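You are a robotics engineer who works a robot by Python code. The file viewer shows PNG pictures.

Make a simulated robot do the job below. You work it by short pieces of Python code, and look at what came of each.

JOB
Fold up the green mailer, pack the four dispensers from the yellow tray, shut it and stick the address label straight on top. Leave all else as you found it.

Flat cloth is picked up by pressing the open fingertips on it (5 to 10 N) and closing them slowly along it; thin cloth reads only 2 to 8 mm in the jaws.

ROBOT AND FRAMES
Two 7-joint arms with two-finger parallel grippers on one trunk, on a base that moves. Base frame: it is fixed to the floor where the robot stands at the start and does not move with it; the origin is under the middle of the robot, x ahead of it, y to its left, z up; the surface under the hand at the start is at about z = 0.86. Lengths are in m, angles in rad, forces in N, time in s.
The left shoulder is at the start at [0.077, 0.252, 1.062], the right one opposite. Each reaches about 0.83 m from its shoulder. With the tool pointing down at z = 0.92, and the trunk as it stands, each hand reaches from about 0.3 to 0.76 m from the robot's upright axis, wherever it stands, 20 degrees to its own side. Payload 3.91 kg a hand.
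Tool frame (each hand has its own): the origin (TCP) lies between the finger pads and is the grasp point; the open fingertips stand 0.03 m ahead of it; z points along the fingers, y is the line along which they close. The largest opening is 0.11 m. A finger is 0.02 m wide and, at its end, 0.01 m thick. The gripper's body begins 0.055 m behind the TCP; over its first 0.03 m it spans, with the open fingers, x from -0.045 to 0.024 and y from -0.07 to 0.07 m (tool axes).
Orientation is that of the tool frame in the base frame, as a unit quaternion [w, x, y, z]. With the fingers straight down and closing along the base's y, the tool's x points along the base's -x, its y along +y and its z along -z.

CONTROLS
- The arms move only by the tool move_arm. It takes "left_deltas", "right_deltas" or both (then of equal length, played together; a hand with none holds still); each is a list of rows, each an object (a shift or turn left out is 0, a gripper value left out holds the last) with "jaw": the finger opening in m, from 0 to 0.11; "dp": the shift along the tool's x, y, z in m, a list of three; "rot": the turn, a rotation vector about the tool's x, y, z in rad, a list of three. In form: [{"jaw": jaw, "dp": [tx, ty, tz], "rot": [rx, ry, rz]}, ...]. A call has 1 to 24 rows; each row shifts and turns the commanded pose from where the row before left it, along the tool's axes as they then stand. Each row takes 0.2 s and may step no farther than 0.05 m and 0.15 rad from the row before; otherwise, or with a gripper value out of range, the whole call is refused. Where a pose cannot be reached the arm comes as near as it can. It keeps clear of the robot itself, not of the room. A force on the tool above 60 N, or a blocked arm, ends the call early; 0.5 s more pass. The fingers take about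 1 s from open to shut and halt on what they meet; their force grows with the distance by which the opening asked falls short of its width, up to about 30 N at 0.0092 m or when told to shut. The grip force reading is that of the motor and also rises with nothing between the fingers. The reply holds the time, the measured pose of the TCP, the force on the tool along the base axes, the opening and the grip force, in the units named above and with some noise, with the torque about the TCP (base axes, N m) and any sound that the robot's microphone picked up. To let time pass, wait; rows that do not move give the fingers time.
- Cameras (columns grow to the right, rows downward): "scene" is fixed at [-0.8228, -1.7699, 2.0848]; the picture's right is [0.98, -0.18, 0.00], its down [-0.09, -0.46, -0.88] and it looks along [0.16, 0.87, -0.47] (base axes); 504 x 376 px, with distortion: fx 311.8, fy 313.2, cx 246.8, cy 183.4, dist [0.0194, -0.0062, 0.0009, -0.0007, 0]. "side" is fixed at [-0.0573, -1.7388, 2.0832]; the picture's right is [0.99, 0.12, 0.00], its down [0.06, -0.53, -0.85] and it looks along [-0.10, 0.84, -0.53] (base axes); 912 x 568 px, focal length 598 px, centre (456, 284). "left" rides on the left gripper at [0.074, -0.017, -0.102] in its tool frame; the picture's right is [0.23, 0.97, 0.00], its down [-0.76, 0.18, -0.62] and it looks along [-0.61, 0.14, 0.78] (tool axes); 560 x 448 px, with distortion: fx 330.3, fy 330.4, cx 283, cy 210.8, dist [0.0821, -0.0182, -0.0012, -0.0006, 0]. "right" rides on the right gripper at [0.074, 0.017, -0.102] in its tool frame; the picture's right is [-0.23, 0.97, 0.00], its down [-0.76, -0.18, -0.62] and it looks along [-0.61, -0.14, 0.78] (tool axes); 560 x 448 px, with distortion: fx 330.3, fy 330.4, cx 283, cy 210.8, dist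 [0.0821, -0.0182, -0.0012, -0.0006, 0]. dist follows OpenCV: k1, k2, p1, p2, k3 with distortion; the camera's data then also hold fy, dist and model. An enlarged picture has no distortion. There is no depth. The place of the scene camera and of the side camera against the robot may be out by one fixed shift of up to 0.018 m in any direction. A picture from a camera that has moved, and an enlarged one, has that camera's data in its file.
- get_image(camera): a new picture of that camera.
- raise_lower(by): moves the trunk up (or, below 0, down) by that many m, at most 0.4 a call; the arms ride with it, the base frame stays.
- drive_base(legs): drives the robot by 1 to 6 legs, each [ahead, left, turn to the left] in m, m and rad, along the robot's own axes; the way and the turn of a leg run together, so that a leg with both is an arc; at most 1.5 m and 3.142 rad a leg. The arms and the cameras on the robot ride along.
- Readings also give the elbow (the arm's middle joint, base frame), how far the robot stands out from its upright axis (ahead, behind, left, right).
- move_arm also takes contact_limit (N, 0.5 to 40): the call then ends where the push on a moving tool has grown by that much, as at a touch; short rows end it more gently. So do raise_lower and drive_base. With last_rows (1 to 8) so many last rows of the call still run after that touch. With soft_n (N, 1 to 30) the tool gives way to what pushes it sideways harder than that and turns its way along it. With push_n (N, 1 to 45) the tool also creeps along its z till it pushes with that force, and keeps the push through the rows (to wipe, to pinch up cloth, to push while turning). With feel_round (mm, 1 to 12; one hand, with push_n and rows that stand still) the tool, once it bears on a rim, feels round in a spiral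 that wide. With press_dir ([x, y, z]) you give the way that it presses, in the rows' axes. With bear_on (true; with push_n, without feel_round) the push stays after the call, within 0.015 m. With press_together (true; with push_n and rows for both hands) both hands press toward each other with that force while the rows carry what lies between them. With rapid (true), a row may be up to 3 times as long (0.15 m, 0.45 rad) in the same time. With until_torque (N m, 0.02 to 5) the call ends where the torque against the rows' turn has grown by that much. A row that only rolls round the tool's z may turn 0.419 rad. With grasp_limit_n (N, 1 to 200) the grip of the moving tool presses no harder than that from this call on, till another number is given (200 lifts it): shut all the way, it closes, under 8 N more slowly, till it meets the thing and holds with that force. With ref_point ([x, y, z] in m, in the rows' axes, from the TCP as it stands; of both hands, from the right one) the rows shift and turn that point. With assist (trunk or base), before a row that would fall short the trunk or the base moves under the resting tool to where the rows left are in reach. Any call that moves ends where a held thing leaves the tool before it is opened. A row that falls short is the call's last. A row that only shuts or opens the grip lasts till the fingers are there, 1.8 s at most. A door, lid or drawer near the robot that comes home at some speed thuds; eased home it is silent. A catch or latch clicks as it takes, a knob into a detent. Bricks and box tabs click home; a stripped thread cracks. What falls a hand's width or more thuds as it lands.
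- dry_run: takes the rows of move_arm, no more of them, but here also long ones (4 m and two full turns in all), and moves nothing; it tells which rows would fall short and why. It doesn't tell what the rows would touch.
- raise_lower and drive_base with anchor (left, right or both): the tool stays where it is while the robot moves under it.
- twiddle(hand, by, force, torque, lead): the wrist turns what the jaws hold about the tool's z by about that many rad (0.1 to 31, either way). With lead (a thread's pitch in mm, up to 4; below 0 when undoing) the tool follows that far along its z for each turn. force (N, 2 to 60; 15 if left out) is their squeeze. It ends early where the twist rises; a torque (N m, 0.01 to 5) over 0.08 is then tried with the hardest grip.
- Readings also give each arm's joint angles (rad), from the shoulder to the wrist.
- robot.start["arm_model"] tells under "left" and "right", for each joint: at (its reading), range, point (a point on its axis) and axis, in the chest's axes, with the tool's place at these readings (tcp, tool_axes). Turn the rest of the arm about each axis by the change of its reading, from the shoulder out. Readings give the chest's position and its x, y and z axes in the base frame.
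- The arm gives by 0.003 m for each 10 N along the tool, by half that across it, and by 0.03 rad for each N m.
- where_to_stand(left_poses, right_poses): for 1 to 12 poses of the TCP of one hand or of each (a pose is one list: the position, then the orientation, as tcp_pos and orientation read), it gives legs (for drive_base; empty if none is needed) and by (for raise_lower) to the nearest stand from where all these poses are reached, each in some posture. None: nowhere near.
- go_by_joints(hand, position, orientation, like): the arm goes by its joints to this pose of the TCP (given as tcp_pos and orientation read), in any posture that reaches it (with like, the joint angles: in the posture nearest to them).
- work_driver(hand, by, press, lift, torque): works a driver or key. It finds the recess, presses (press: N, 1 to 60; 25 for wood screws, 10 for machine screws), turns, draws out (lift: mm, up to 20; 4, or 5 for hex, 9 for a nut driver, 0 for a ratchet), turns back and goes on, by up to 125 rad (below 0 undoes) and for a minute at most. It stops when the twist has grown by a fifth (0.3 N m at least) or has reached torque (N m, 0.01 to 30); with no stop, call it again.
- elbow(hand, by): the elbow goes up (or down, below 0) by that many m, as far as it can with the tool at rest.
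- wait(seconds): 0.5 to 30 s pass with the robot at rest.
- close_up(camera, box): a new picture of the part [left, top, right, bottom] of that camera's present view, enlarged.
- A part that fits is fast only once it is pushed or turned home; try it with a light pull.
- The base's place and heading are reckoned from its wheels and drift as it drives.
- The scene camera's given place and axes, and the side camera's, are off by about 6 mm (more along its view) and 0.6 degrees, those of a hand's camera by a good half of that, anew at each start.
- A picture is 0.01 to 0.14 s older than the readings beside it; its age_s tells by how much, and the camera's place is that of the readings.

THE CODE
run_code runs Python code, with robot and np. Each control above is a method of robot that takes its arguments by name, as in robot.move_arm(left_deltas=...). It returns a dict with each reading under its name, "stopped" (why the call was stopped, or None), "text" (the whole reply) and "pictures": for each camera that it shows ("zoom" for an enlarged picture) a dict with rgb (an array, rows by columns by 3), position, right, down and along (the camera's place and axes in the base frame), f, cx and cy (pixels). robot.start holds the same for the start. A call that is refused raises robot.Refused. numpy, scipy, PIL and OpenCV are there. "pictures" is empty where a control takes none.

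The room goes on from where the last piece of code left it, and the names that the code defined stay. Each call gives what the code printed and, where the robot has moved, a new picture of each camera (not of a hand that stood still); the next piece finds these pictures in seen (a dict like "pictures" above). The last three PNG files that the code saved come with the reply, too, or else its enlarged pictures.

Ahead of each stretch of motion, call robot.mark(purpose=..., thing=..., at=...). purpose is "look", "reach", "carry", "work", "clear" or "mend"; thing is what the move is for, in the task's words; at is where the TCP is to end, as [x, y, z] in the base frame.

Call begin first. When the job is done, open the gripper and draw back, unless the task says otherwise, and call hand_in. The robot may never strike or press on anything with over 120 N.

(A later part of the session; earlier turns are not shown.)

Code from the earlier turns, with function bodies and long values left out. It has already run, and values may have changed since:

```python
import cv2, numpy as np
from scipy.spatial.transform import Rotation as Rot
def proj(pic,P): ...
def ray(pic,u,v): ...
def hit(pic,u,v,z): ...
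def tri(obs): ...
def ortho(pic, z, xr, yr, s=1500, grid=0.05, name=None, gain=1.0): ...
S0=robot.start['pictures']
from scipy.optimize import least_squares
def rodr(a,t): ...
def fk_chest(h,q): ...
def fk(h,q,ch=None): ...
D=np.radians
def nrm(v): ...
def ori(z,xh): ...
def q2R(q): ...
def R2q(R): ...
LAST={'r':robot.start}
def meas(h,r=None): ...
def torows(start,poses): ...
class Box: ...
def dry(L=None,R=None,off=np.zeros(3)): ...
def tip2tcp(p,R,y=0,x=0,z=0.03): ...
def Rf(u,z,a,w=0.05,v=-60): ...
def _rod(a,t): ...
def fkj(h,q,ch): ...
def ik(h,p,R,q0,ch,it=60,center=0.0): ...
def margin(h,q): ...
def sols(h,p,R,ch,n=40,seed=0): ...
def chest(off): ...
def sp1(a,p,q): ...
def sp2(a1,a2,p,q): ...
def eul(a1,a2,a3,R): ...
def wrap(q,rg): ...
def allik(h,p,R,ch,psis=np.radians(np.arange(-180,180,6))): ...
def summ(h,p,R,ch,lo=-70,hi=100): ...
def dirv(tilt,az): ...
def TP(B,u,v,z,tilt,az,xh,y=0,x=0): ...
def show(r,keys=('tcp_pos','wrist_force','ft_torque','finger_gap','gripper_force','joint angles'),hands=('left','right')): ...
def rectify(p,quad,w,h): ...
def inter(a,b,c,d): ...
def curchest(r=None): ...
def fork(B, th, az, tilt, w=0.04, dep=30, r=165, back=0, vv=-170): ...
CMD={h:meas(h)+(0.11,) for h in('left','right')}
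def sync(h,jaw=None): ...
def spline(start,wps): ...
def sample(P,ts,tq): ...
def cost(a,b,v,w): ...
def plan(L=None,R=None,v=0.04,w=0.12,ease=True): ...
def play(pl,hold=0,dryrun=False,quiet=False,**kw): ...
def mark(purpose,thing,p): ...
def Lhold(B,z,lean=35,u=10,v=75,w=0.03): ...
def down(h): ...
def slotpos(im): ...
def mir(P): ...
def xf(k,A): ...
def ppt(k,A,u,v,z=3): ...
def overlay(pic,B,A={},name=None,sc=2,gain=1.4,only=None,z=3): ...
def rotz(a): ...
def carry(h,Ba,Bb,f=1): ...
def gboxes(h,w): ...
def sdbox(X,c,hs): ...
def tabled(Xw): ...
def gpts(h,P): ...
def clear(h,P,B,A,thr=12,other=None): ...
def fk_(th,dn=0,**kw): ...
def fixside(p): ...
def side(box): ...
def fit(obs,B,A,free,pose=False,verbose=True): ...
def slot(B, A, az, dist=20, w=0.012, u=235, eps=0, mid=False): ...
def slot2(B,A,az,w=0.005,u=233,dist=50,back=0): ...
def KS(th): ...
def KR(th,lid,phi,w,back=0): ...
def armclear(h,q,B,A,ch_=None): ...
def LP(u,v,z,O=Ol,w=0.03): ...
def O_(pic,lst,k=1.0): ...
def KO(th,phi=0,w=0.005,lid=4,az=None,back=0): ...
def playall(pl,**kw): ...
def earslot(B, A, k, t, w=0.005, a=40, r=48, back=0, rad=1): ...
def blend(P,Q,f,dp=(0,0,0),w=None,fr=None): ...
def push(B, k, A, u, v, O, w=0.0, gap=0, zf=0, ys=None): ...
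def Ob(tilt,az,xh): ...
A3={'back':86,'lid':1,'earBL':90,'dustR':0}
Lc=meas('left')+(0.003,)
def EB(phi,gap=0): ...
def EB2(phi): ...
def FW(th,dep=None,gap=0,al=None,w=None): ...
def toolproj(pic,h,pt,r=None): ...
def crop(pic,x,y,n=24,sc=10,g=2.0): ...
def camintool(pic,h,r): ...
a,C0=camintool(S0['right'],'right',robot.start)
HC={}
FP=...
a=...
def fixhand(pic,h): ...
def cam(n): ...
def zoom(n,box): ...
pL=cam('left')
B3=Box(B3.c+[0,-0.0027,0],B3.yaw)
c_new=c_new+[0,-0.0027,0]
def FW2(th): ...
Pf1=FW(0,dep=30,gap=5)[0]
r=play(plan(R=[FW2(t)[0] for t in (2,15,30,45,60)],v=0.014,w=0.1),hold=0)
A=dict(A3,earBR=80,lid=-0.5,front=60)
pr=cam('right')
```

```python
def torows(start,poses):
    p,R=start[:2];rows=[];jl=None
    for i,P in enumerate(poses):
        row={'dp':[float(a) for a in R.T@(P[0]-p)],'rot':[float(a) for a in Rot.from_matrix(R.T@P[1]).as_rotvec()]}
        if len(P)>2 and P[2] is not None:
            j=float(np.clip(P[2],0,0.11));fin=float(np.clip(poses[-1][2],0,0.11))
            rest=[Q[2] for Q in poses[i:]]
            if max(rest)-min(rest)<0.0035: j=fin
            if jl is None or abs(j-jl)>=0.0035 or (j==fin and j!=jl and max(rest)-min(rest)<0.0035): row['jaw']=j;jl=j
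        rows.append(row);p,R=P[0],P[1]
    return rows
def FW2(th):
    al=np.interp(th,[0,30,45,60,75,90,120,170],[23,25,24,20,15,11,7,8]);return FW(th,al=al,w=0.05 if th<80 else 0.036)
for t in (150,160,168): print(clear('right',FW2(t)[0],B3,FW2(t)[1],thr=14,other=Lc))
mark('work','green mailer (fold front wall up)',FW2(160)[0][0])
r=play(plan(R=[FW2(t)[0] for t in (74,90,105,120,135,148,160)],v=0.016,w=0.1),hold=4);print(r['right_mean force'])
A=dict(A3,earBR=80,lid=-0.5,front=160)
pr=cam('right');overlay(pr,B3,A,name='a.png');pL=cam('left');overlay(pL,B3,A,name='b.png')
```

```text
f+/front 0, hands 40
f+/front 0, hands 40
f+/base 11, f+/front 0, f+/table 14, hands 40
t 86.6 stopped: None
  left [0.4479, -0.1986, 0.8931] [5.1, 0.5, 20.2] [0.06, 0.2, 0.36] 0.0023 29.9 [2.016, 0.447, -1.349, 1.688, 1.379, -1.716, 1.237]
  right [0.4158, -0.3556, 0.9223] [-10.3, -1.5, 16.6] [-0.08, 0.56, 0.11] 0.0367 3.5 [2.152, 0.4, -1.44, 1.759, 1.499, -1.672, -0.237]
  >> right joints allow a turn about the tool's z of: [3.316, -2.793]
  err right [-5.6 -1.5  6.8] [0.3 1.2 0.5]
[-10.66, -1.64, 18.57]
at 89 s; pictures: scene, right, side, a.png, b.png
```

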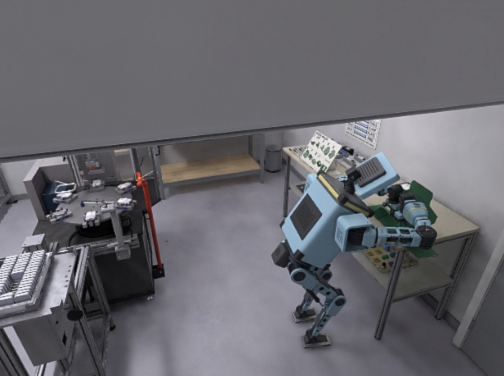

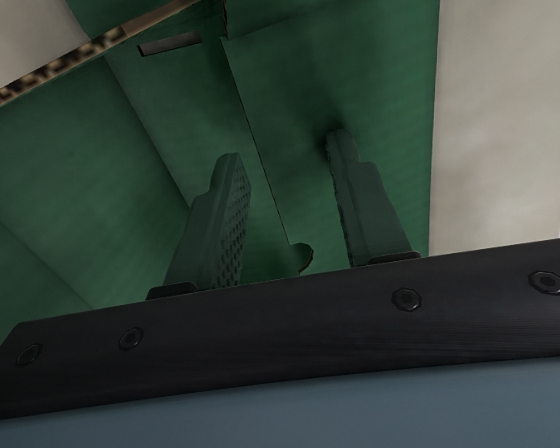

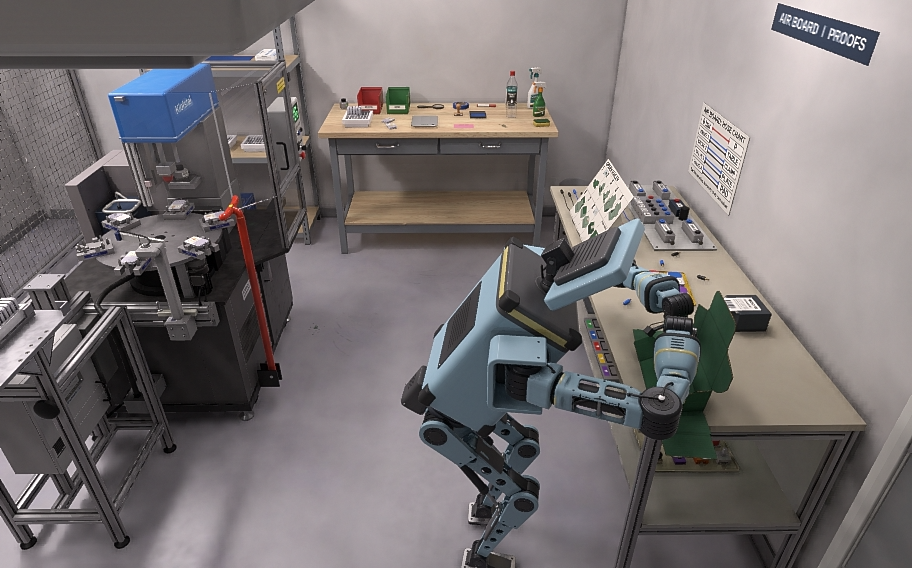

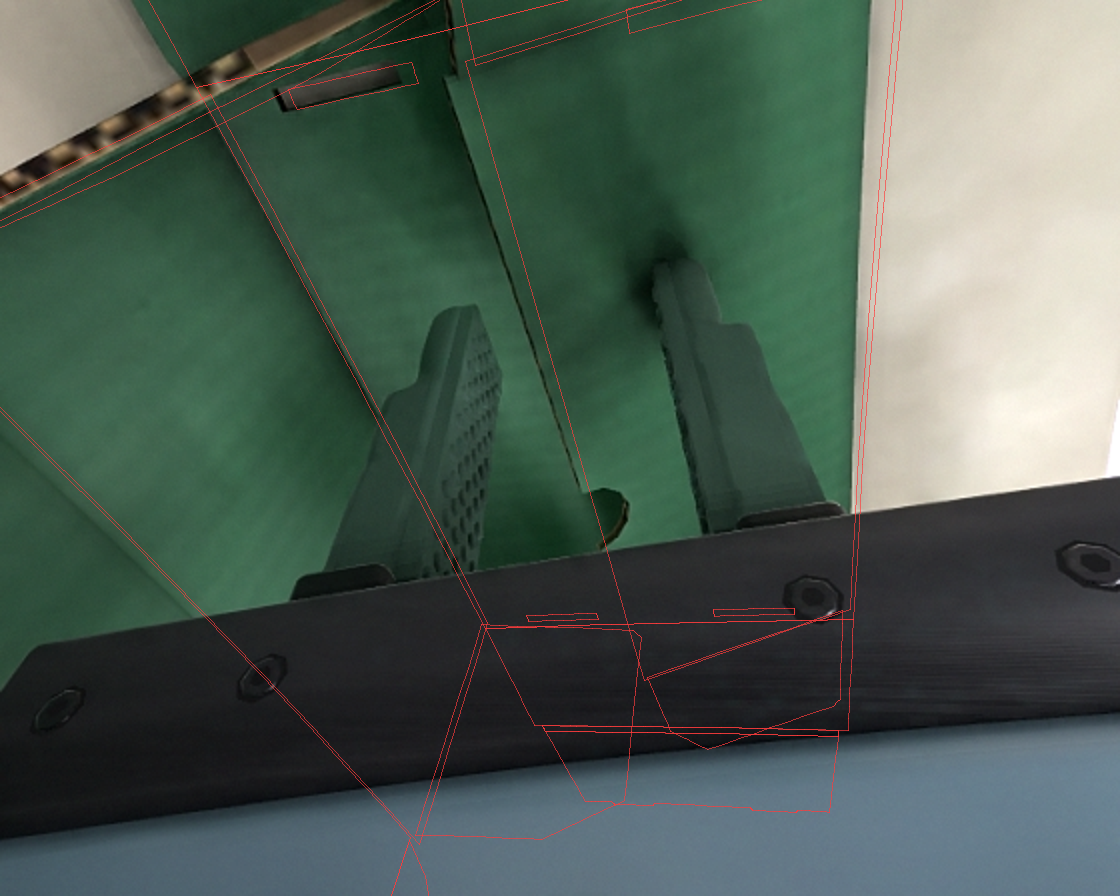

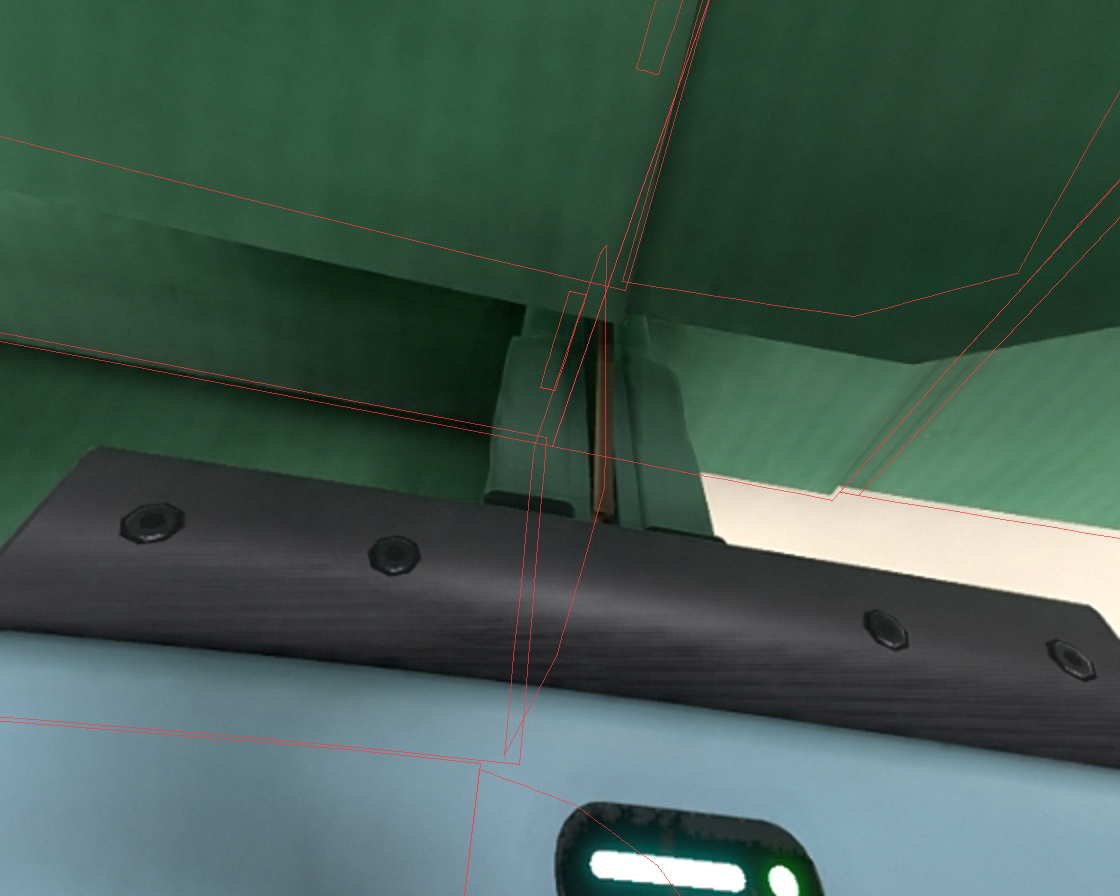

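```python
def FW3(th,gap=0): return FW(th,al=np.interp(th,[60,90,120,170],[18,11,7,8]),w=0.036,gap=gap)
Pend=FW3(76,gap=10)[0]
mark('work','green mailer (fold front wall up)',Pend[0])
r=play(plan(R=[FW3(t)[0] for t in (140,120,100,85)]+[Pend],v=0.022,w=0.1),hold=2);print(r['right_mean force'])
A=dict(A3,earBR=80,lid=-0.5,front=80)
pr=cam('right');overlay(pr,B3,A,name='a.png');pL=cam('left');overlay(pL,B3,A,name='b.png')
zs=side([580,280,810,424]);overlay(zs,B3,A,name='c.png',sc=1.2)
```

```text
t 90.5 stopped: None
  left [0.4479, -0.1986, 0.8932] [0.2, 0.8, 20.5] [0.11, 0.18, 0.39] 0.0023 30.2 [2.018, 0.447, -1.347, 1.693, 1.379, -1.717, 1.241]
  right [0.3352, -0.3568, 0.9464] [-0.9, 0.6, -0.1] [-0.02, 0.02, 0.01] 0.0357 0.1 [2.213, 0.449, -1.415, 2.129, 1.484, -1.71, 0.086]
  >> right joints allow a turn about the tool's z of: [2.967, -2.967]
  err right [-0.7 -1.9 -0.1] [ 0.4  0.4 -0.2]
[-0.26, -0.36, -0.2]
at 91 s; pictures: scene, right, side, a.png, b.png, c.png
```

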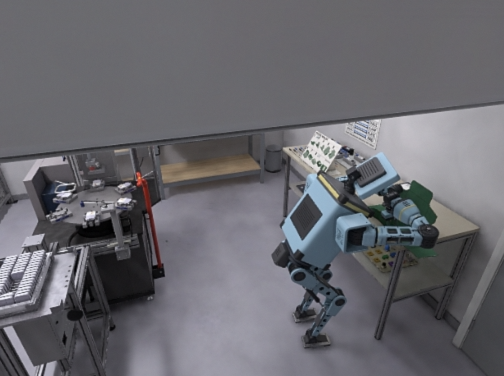

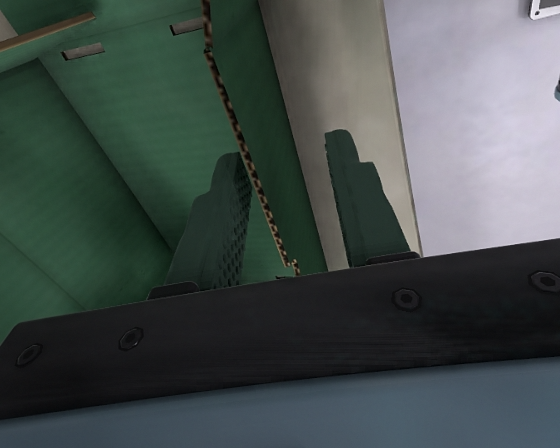

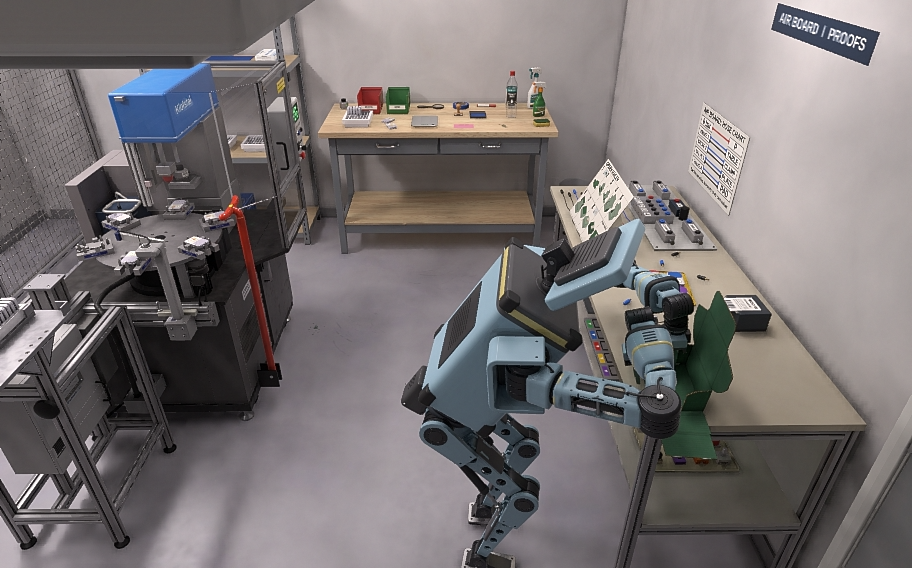

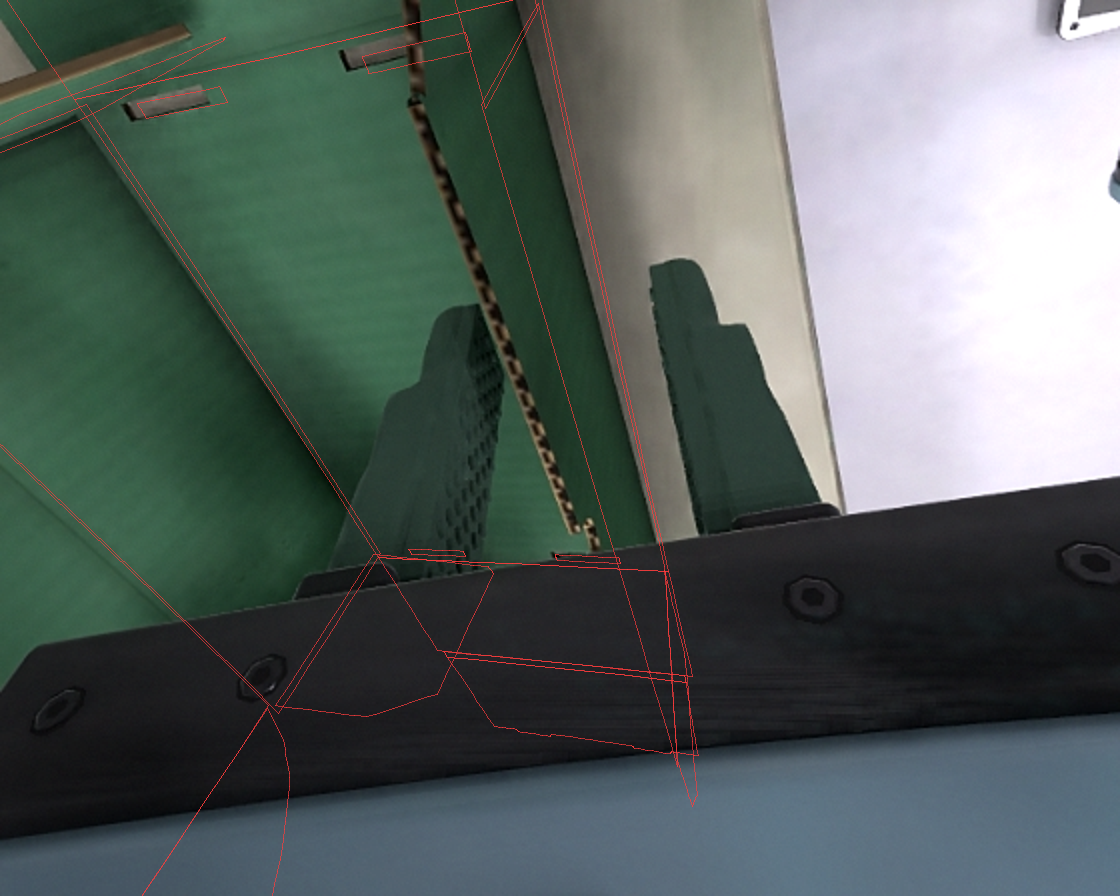

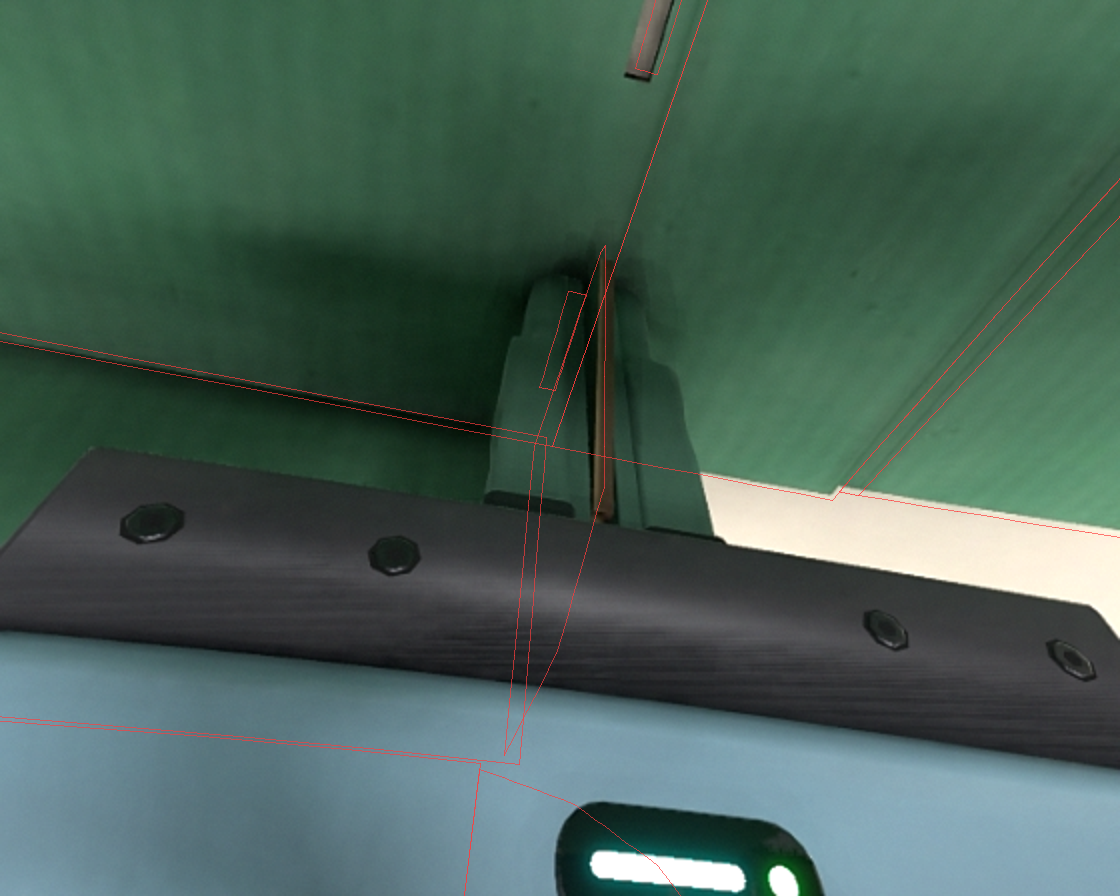

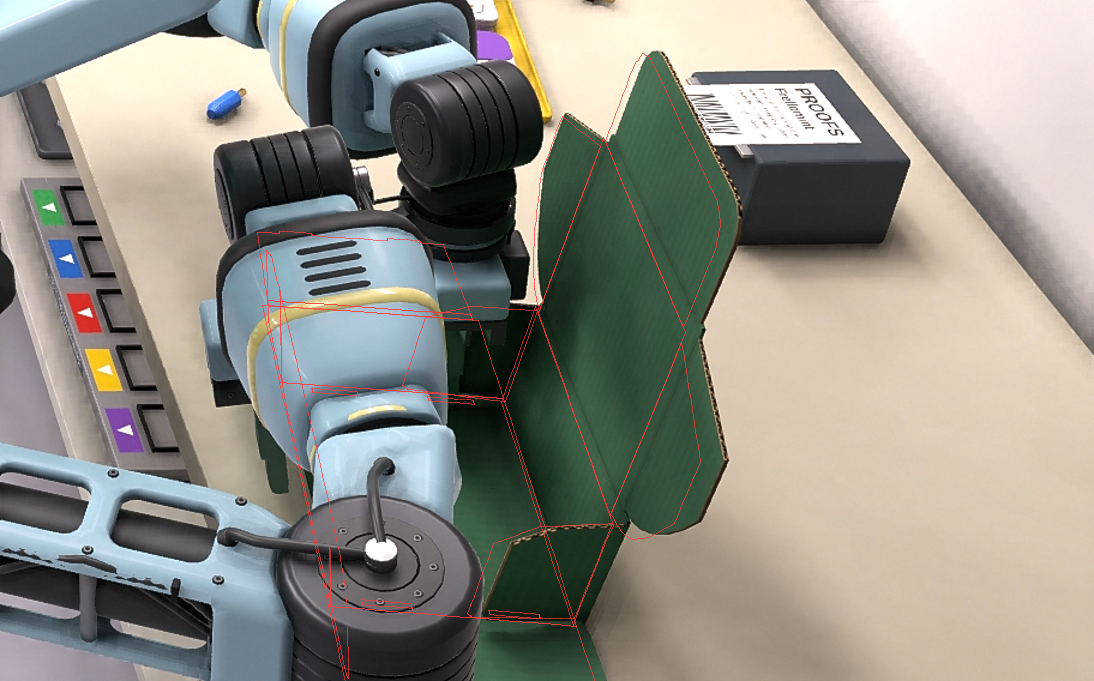

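```python
obs=O_(pr,[('base',(52.5,-103,3),(122,104)),('base',(52.5,-99,3),(129,121)),('base',(-23,-103,3),(339,51)),('base',(-23,-99,3),(345,71)),('front',(-154.5,-105,1.5),(415,101)),('front',(-154.5,-11,1.5),(577,531)),('earBR',(79,-172,1.5),(188,33)),('base',(-23,101,3),(552,554))],0.5)+\
    O_(pL,[('base',(-23,103,3),(649,81)),('base',(-23,99,3),(624,76)),('outL',(73,191.5,3),(829,496))],0.5)+\
    O_(zs,[('dustR',(261,-170,1.5),(727,460)),('lid',(294,-97.5,1.5),(704,326)),('dustL',(261,170,1.5),(566,114)),('back',(154.5,-105,1.5),(628,522)),('base',(73,-107,3),(584,621)),('earBR',(136.5,-172,1.5),(511,541))],1/1.2)
B4,A4=fit(obs,B3,dict(A,front=85),['front','back','earBR','lid','dustR'],pose=True)
overlay(pr,B4,A4,name='a.png');overlay(zs,B4,A4,name='c.png',sc=1.2)
```

```text
{'back': 84.2, 'lid': 1.3, 'earBL': 90.0, 'dustR': -2.2, 'earBR': 79.8, 'front': 83.3} [ 0.4269 -0.303   0.8595] 1.93 res mm [[0.1, 1.7], [1.1, 0.8], [0.0, 1.0], [0.5, 0.2], [-0.2, -1.1], [-0.1, -0.5], [1.2, -0.0], [0.3, 0.7], [-0.4, -0.2], [0.1, -0.4], [2.4, 0.8], [-0.1, 1.6], [-0.8, 4.3], [0.6, 1.4], [1.6, 2.4], [2.2, 3.4], [-0.1, 2.5]]
at 91 s; pictures: a.png, c.png
```

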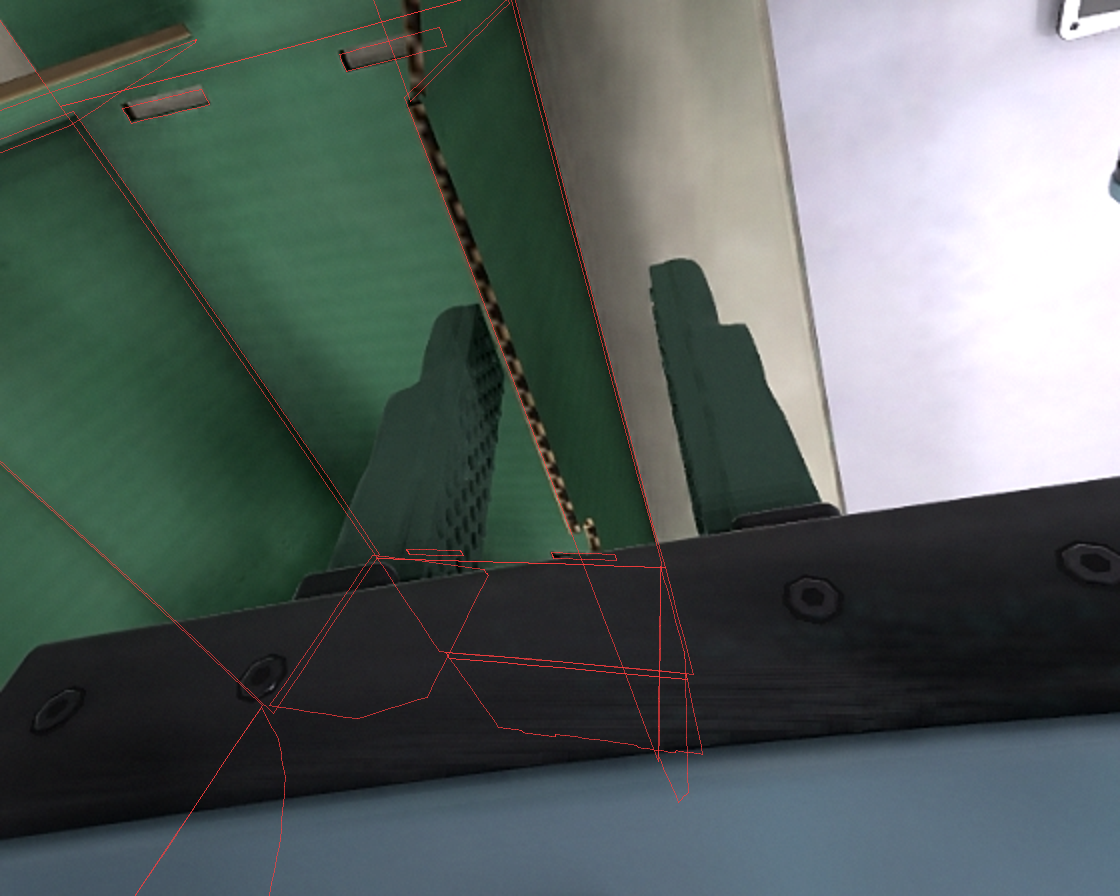

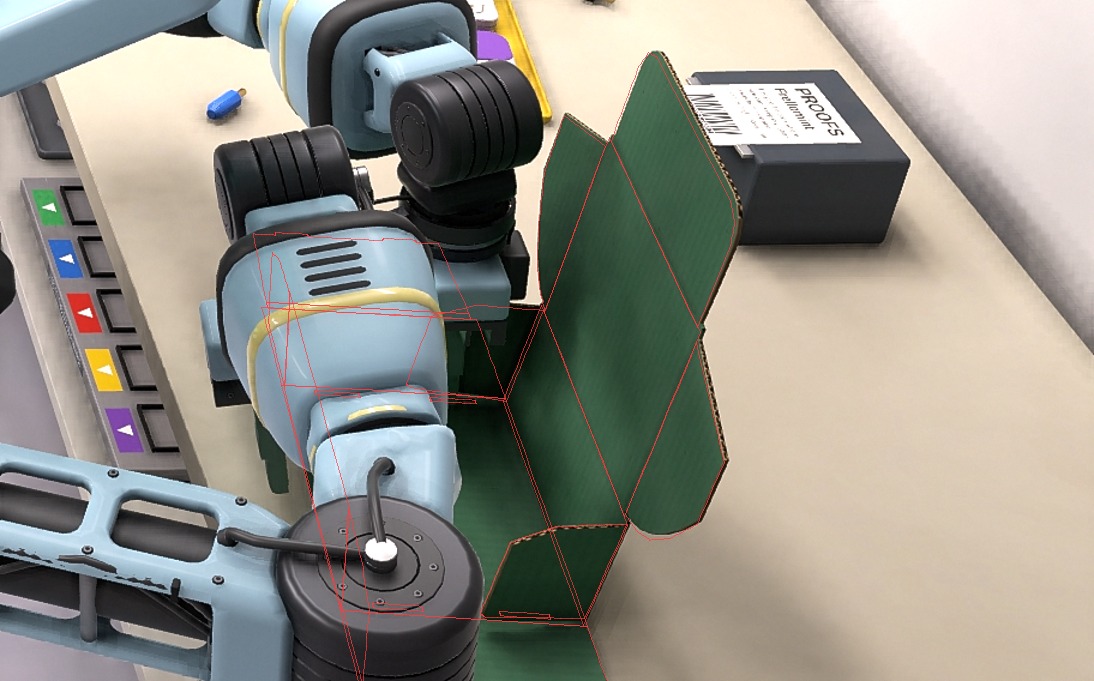

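```python
A4.update(earBL=90,lid=1,dustR=0)
def Olean(tilt,az,R0):
    d=dirv(tilt,az);ax=np.cross([0,0,-1.],d)
    return (_rod(nrm(ax),D(tilt)) if tilt>1e-3 else np.eye(3))@R0
R0r=ori([0,0,-1],[0,-1,0])
def EF(phi,gap=0):
    Aa=dict(A4,earFR=phi,front=np.interp(phi,[0,15,60,90,150],[84,90,88,85,79]))
    O=Olean(np.interp(phi,[0,90,150],[22,20,18]),np.interp(phi,[0,90,150],[5,90,150]),R0r)
    return push(B4,'earFR',Aa,-73-17,-103.5-52,O,gap=gap),Aa
Lc=meas('left')+(0.003,);q=np.array(LAST['r']['right_joint angles'])
for phi in (0,20,45,70,95,120,135,150):
    P,Aa=EF(phi);q,e,pts=ik('right',P[0],P[1],q,curchest())
    print(phi,B4.inv(P[0]).round(0),clear('right',P,B4,Aa,thr=14,other=Lc),'|',q.round(2),round(e,4))
sync('right',0.036);P=CMD['right'];Pg=EF(0,gap=9)[0]
w1=(P[0]+B4.R@[-0.008,-0.012,0.03],P[1],0.036)
w2=(Pg[0]+B4.R@[-0.016,0.022,0.062],Pg[1],0.0);w3=(Pg[0]+B4.R@[-0.01,0,0.025],Pg[1],0.0)
pl=plan(R=[w1,w2,w3,Pg],v=0.035)
for P in pl['right']: print(B4.inv(P[0]).round(0),P[2].round(3),clear('right',P,B4,A4,thr=12,other=Lc))
print(play(plan(R=[w1,w2,w3,Pg]+[EF(p_)[0] for p_ in (20,45,70,95,120,150)],v=0.035),dryrun=True))
```

```text
0 [ -97. -156.   45.] f+/earFR 10, f-/earFR 0, f+/table 13 | [ 2.12  0.85 -1.47  2.4   1.25 -1.58 -0.07] 0.0
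20 [ -78. -161.   46.] f+/earFR 9, f-/earFR 1, f+/outR 11, f+/table 13 | [ 2.08  0.92 -1.42  2.32  1.31 -1.45 -0.2 ] 0.0
45 [ -54. -159.   47.] f+/earFR 7, f-/earFR 1, f+/outR 11, f-/outR 14, f+/table 14 | [ 2.05  0.93 -1.39  2.18  1.46 -1.35 -0.35] 0.0001
70 [ -33. -144.   49.] f+/earFR 3, f-/earFR 0, f+/outR 14 | [ 2.05  0.85 -1.38  2.01  1.62 -1.36 -0.46] 0.0
95 [ -21. -121.   52.] f+/earFR 1, f-/earFR 1, f-/earBR 10 | [ 2.06  0.73 -1.38  1.84  1.74 -1.43 -0.5 ] 0.0
120 [-19. -98.  54.] f+/earFR 1, f-/earFR 5, f-/earBR 5, body/earBR 12 | [ 2.09  0.6  -1.4   1.7   1.83 -1.54 -0.5 ] 0.0
135 [-23. -84.  54.] f+/earFR 1, f-/earFR 6, body/earBR 4 | [ 2.11  0.53 -1.42  1.64  1.86 -1.61 -0.47] 0.0
150 [-31. -70.  54.] f+/earFR 2, f-/earFR 8, body/earBR 7 | [ 2.12  0.46 -1.45  1.61  1.88 -1.66 -0.42] 0.0
[-97. -55. 105.] 0.036 f-/front 8
[-105.  -70.  117.] 0.031 f-/front 7
[-115. -101.  113.] 0.016 f-/front 9, f-/earFR 10
[-122. -132.  107.] 0.002 
[-120. -151.   87.] 0.0 
[-112. -157.   58.] 0.0 
[-106. -156.   44.] 0.0 f-/earFR 9, f+/table 12
every row is in reach
at 91 s; pictures: scene, side
```

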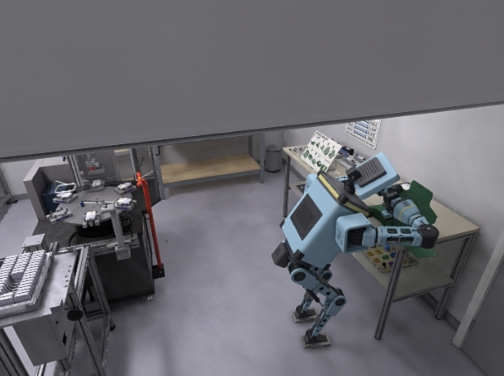

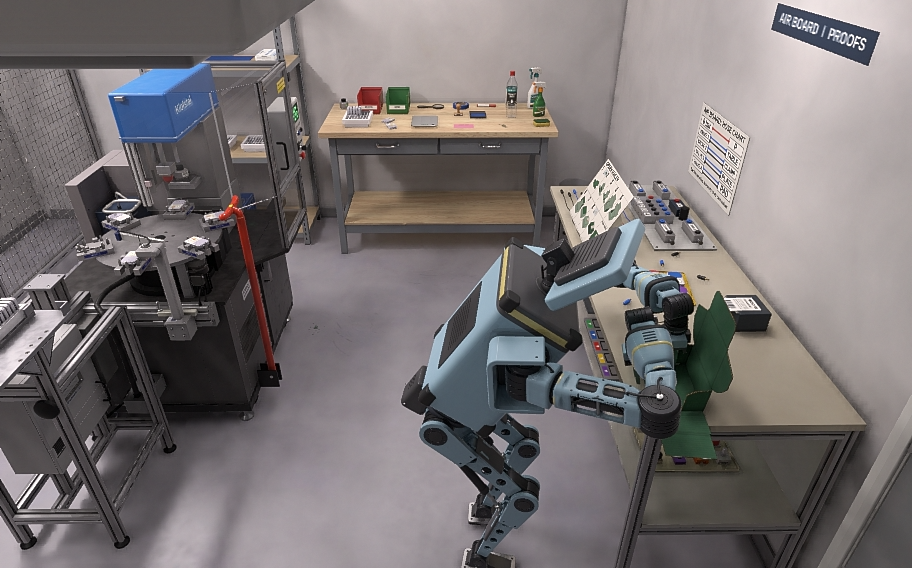

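```python
def EF(phi,gap=0):
    Aa=dict(A4,earFR=phi,front=np.interp(phi,[0,15,60,90,150],[84,90,88,85,78]))
    O=Olean(np.interp(phi,[0,90,150],[22,20,17]),np.interp(phi,[0,90,150],[5,88,138]),R0r)
    return push(B4,'earFR',Aa,-73-np.interp(phi,[60,130],[17,22]),-103.5-52,O,gap=gap),Aa
for phi in (95,120,135,150): print(clear('right',EF(phi)[0],B4,EF(phi)[1],thr=14))
w1=(CMD['right'][0]+B4.R@[-0.006,-0.010,0.034],CMD['right'][1],0.036)
w2=(Pg[0]+B4.R@[-0.018,0.022,0.066],Pg[1],0.0)
mark('reach','green mailer (right front ear)',Pg[0])
r=play(plan(R=[w1,w2,w3,Pg],v=0.035),hold=1,quiet=True);show(r,hands=('right',))
mark('work','green mailer (fold right front ear in)',EF(150)[0][0])
r=play(plan(R=[EF(p_)[0] for p_ in (5,22,45,70,95,120,135,150)],v=0.02,w=0.11),hold=2);print(r['right_mean force'])
pr=cam('right');overlay(pr,B4,EF(150)[1],name='a.png');zs=side([580,280,810,424]);overlay(zs,B4,EF(150)[1],name='c.png',sc=1.2)
```

```text
f+/earFR 0, f-/earFR 1, f-/earBR 12
f+/earFR 1, f-/earFR 5, f-/earBR 9
f+/earFR 1, f-/earFR 7, body/earBR 13
f+/earFR 2, f-/earFR 8, body/earBR 10
t 92.7 stopped: None
  right [0.3251, -0.4624, 0.9035] [0.2, -0.2, 0.6] [-0.03, 0.03, -0.02] 0.0 4.1 [2.096, 0.853, -1.431, 2.433, 1.25, -1.613, -0.052]
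  >> right joints allow a turn about the tool's z of: [3.142, -2.967]
t 95.3 stopped: None
  left [0.4474, -0.1975, 0.8938] [-1.6, -0.2, 19.2] [0.04, 0.1, 0.22] 0.0023 30.3 [2.021, 0.45, -1.346, 1.698, 1.382, -1.721, 1.237]
  right [0.3953, -0.3741, 0.9176] [0.5, 0.0, 0.6] [0.01, 0.0, -0.03] 0.0 3.9 [2.105, 0.496, -1.4, 1.672, 1.84, -1.639, -0.401]
  >> right joints allow a turn about the tool's z of: [3.491, -2.618]
  err right [ 0.1  1.1 -1.5] [-0.3  0.   0.1]
[0.51, -0.45, 0.2]
at 95 s; pictures: scene, right, side, a.png, c.png
```

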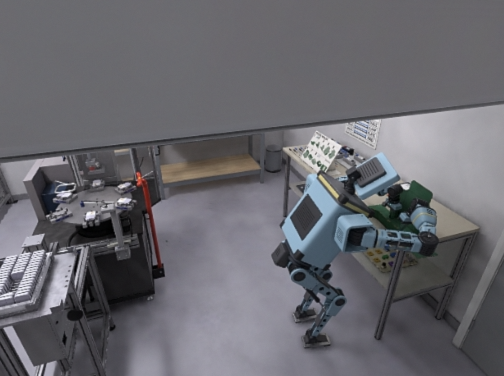

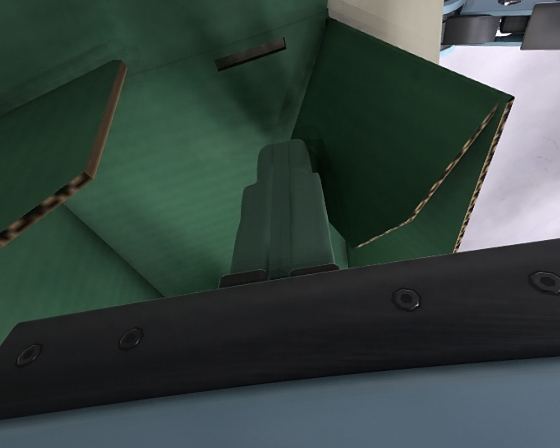

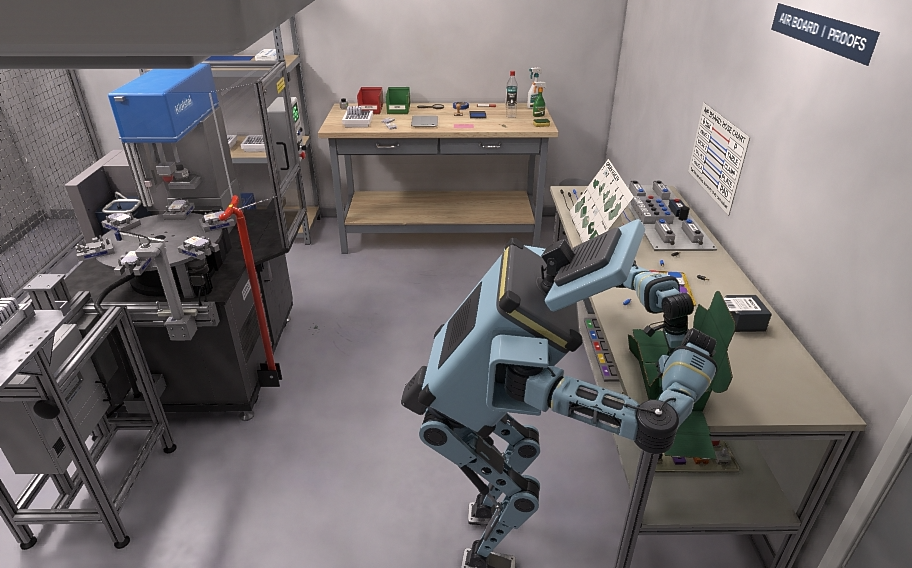

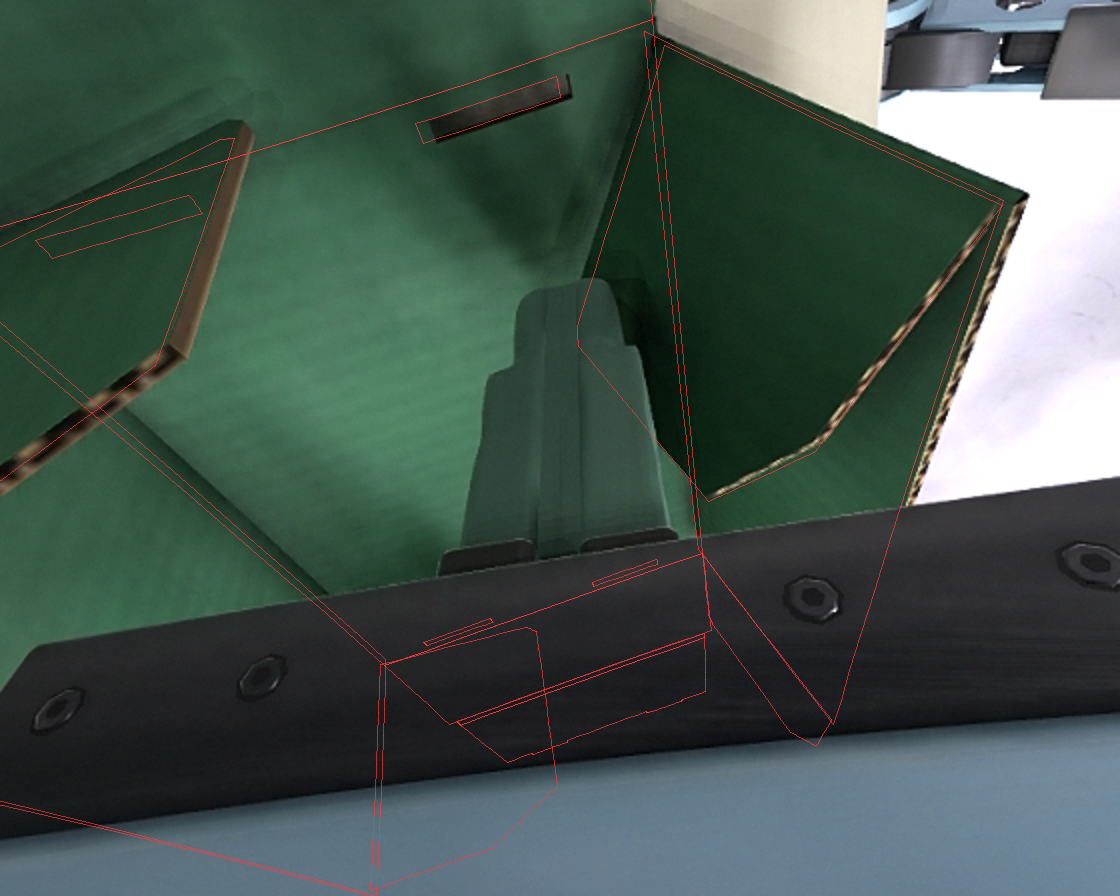

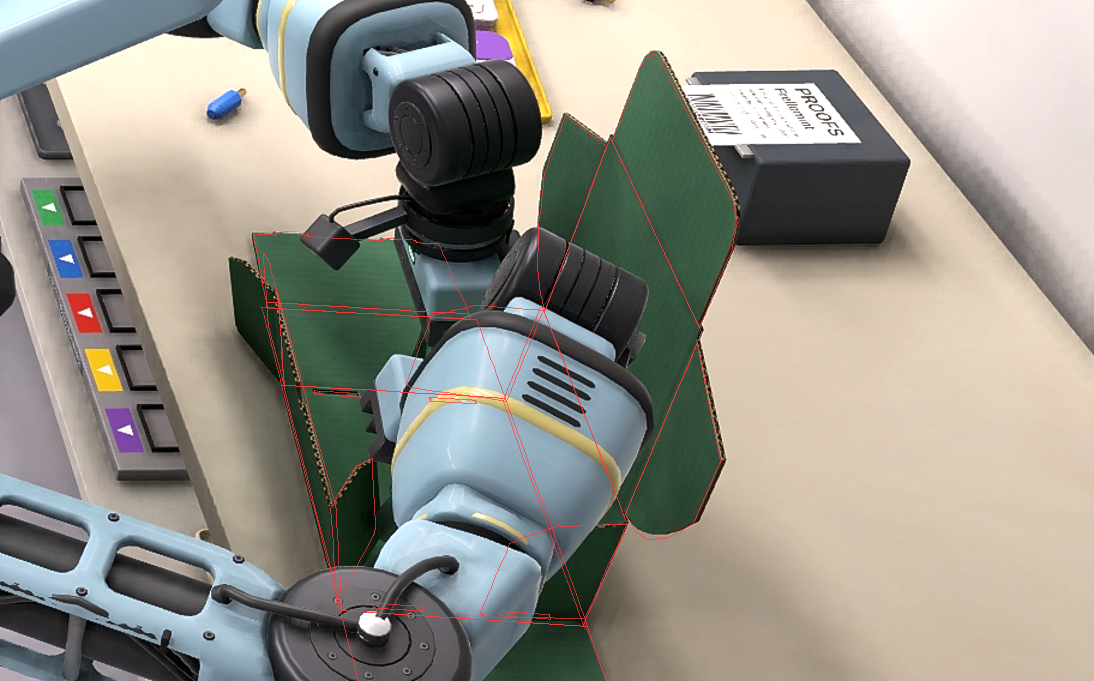

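```python
A5=dict(A4,earFR=82,earBR=82,earFL=-20)
def SW(B,Abase,sd,th,be,tilt,r_in=55,w=0.06,gap=0,u=0):
    sg=1 if sd=='L' else -1
    Aa=dict(Abase);Aa.update({'out'+sd:th,'strip'+sd:be/2,'in'+sd:be/2})
    if th>60:
        for e in('earF','earB'): Aa[e+sd]=max(Aa.get(e+sd,0),90) if th>85 else Aa.get(e+sd,0)
    O=Ob(tilt,-90*sg,[-1,0,0])
    return push(B,'in'+sd,Aa,u,sg*(197.5+r_in),O,w=w,gap=gap,ys=-sg),Aa
def SQ(B,sd,vl,z,vt=110.5,u=0):
    # upright straddle: leading pad at |v|=vl, trailing pad at |v|=vt, tips at height z
    sg=1 if sd=='L' else -1;O=Ob(0,0,[-1,0,0])
    return (B.P(u,sg*(vl+vt)/2,z+30),B.R@O,(vt-vl)/1000)
ROLL=[(0,0,82),(10,12,78),(28,14,70),(48,14,62),(68,13,55),(88,13,47),(92,32,36),(91,56,21),(90,80,6)]
q=np.array(LAST['r']['right_joint angles'])
for th,be,t in ROLL:
    P,Aa=SW(B4,A5,'R',th,be,t);q,e,pts=ik('right',P[0],P[1],q,curchest(),center=0.2)
    print(th,be,B4.inv(P[0]).round(0),clear('right',P,B4,Aa,thr=14,other=Lc),'|',q.round(2),round(e,4),pts[3].round(2),armclear('right',q,B4,Aa))
for vl,z,be in [(51,88,90),(54,62,120),(65,38,146),(82,24,166),(99.5,22,180)]:
    P=SQ(B4,'R',vl,z);Aa=dict(A5,outR=90,stripR=be/2,inR=be/2,earFR=90,earBR=90);print(be,B4.inv(P[0]).round(0),clear('right',P,B4,Aa,thr=10,other=Lc))
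sync('right',0.0)
P0=SW(B4,A5,'R',0,0,82,gap=14)[0]
Pb=(P0[0]-P0[1][:,2]*0.05,P0[1],0.06)
wa=EF(110)[0];wb=(EF(80)[0][0]+B4.R@[0,-0.02,0.012],EF(80)[0][1],0.0)
wc=(B4.P(-18,-250,75),blend(wb,Pb,0.5)[1],0.04);wd=(B4.P(-4,-325,15),blend(wb,Pb,0.88)[1],0.06)
pl=plan(R=[wa,wb,wc,wd,Pb,P0],v=0.04,w=0.135)
for P in pl['right']: print(B4.inv(P[0]).round(0),P[2].round(3),clear('right',P,B4,A5,thr=12))
print(play(plan(R=[wa,wb,wc,wd,Pb,P0]+[SW(B4,A5,'R',*a)[0] for a in ROLL]+[SQ(B4,'R',54,62),SQ(B4,'R',99.5,22)],v=0.04),dryrun=True))
```

```text
0 0 [  -0. -287.  -35.] f+/inR -8 | [ 1.37  0.99 -1.01  1.26  2.69 -1.38 -0.2 ] 0.0 [ 0.15 -0.81  0.93] 
10 12 [   0. -286.    4.] f+/inR -1 | [ 1.37  1.02 -0.88  1.37  2.58 -1.36 -0.03] 0.0 [ 0.14 -0.82  0.94] 
28 14 [  -0. -272.   54.] f+/inR 1 | [ 1.47  1.06 -0.86  1.51  2.44 -1.33  0.19] 0.0 [ 0.14 -0.82  0.96] 
48 14 [  -0. -241.   98.] f+/inR 0 | [ 1.62  1.04 -0.88  1.63  2.3  -1.32  0.43] 0.0 [ 0.16 -0.82  0.98] 
68 13 [  -0. -198.  128.] f+/inR 0 | [ 1.76  0.97 -0.93  1.7   2.17 -1.32  0.64] 0.0 [ 0.19 -0.81  1.  ] 
88 13 [  -0. -149.  142.] f+/inR 0 | [ 1.9   0.86 -1.02  1.74  2.03 -1.35  0.84] 0.0 [ 0.22 -0.78  1.02] 
92 32 [   0. -120.  143.] f+/inR 0 | [ 2.03  0.75 -1.13  1.74  1.92 -1.43  0.98] 0.0 [ 0.25 -0.75  1.04] 
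91 56 [  -0. -101.  139.] f+/inR 0 | [ 2.18  0.63 -1.28  1.7   1.83 -1.56  1.09] 0.0 [ 0.27 -0.72  1.08] 
90 80 [ -0. -87. 128.] f-/outR 10, f-/stripR 10, f+/inR 0, f-/inR 10 | [ 2.31  0.49 -1.45  1.65  1.79 -1.66  1.15] 0.0 [ 0.29 -0.68  1.11] 
90 [ -0. -81. 118.] f-/outR 3, f-/stripR 3, f+/inR -4, f-/inR 6
120 [ -0. -82.  92.] f-/earFR 6, f-/earBR 6, f-/outR 2, f-/stripR 2, f+/inR -0, f-/inR 7
146 [ -0. -88.  68.] f-/earFR 6, f-/earBR 6, f-/outR 2, f-/stripR 2, f+/inR 2, f-/inR 8
166 [ -0. -96.  54.] f-/earFR 6, f-/earBR 6, f-/outR 2, f-/stripR 2, f+/inR 2, f-/inR 8
180 [   0. -105.   52.] f+/earFR 2, f-/earFR 5, f+/earBR 2, f-/earBR 5, f+/outR 6, f-/outR 2, f+/stripR -0, f-/stripR 2, f+/inR -0, f-/inR 8
[-27. -80.  57.] 0.0 f+/earFR 10, body/earBR 9
[ -20. -104.   57.] 0.0 f+/earFR -9, f-/earFR -6, f-/earBR 8
[ -25. -139.   61.] 0.0 f+/earFR 7, f-/earFR 6
[ -28. -163.   65.] 0.002 
[ -28. -179.   67.] 0.007 
[ -27. -192.   69.] 0.012 
[ -26. -204.   71.] 0.017 
[ -24. -213.   72.] 0.022 
[ -23. -222.   73.] 0.026 
[ -21. -231.   74.] 0.031 
[ -19. -241.   75.] 0.036 
[ -18. -253.   75.] 0.041 
[ -16. -265.   72.] 0.044 
[ -14. -279.   66.] 0.047 
[ -11. -292.   56.] 0.05 f-/inR 8
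[  -9. -305.   45.] 0.053 f-/inR 6
[  -6. -316.   31.] 0.057 
[  -4. -325.   16.] 0.06 
[  -2. -332.  -14.] 0.06 
[  -0. -337.  -42.] 0.06 
[   0. -311.  -48.] 0.06 
[  -0. -287.  -49.] 0.06 f+/inR 5
every row is in reach
at 95 s; pictures: scene, side
```

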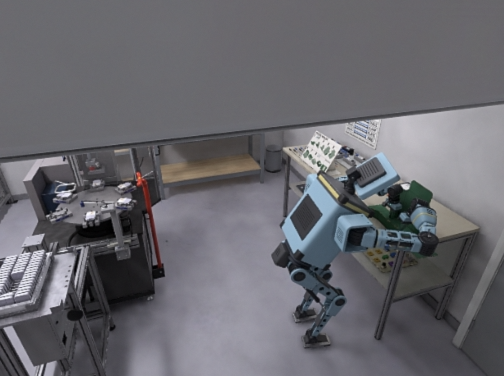

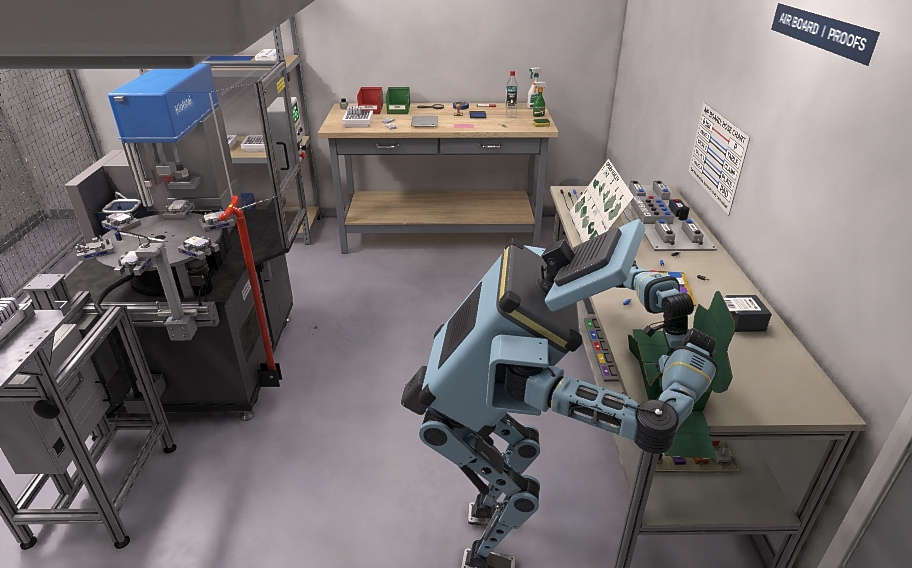

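```python
P0=SW(B4,A5,'R',0,0,82,gap=15,r_in=46)[0]
Pb=(P0[0]-P0[1][:,2]*0.058,P0[1],0.06)
wc=(B4.P(-18,-255,84),blend(wb,Pb,0.5)[1],0.04);wd=(B4.P(-4,-334,22),blend(wb,Pb,0.9)[1],0.06)
pl=plan(R=[wa,wb,wc,wd,Pb,P0],v=0.04,w=0.135)
print([clear('right',P,B4,A5,thr=10) for P in pl['right'][3:]],len(pl['right']))
mark('reach','green mailer (right side wall)',P0[0])
r=play(pl)
pr=cam('right');overlay(pr,B4,A5,name='a.png');zs=side([580,280,810,424]);overlay(zs,B4,A5,name='c.png',sc=1.2)
```

```text
['', '', '', '', '', '', '', '', '', '', '', '', '', '', '', '', '', 'f+/inR 10', 'f+/inR 5'] 22
t 100.2 stopped: None
  left [0.4474, -0.1975, 0.8938] [-1.1, 1.8, 18.3] [0.05, 0.11, 0.2] 0.0023 29.3 [2.019, 0.449, -1.346, 1.696, 1.381, -1.721, 1.237]
  right [0.4352, -0.5805, 0.8109] [-0.5, 0.9, 0.6] [0.02, 0.02, 0.04] 0.0603 0.2 [1.218, 0.892, -0.75, 1.246, 2.517, -1.429, -0.129]
  >> right joints allow a turn about the tool's z of: [3.316, -3.142]
  err right [-1.   0.4  1.8] [ 0.1 -0.4 -0. ]
at 100 s; pictures: scene, right, side, a.png, c.png
```

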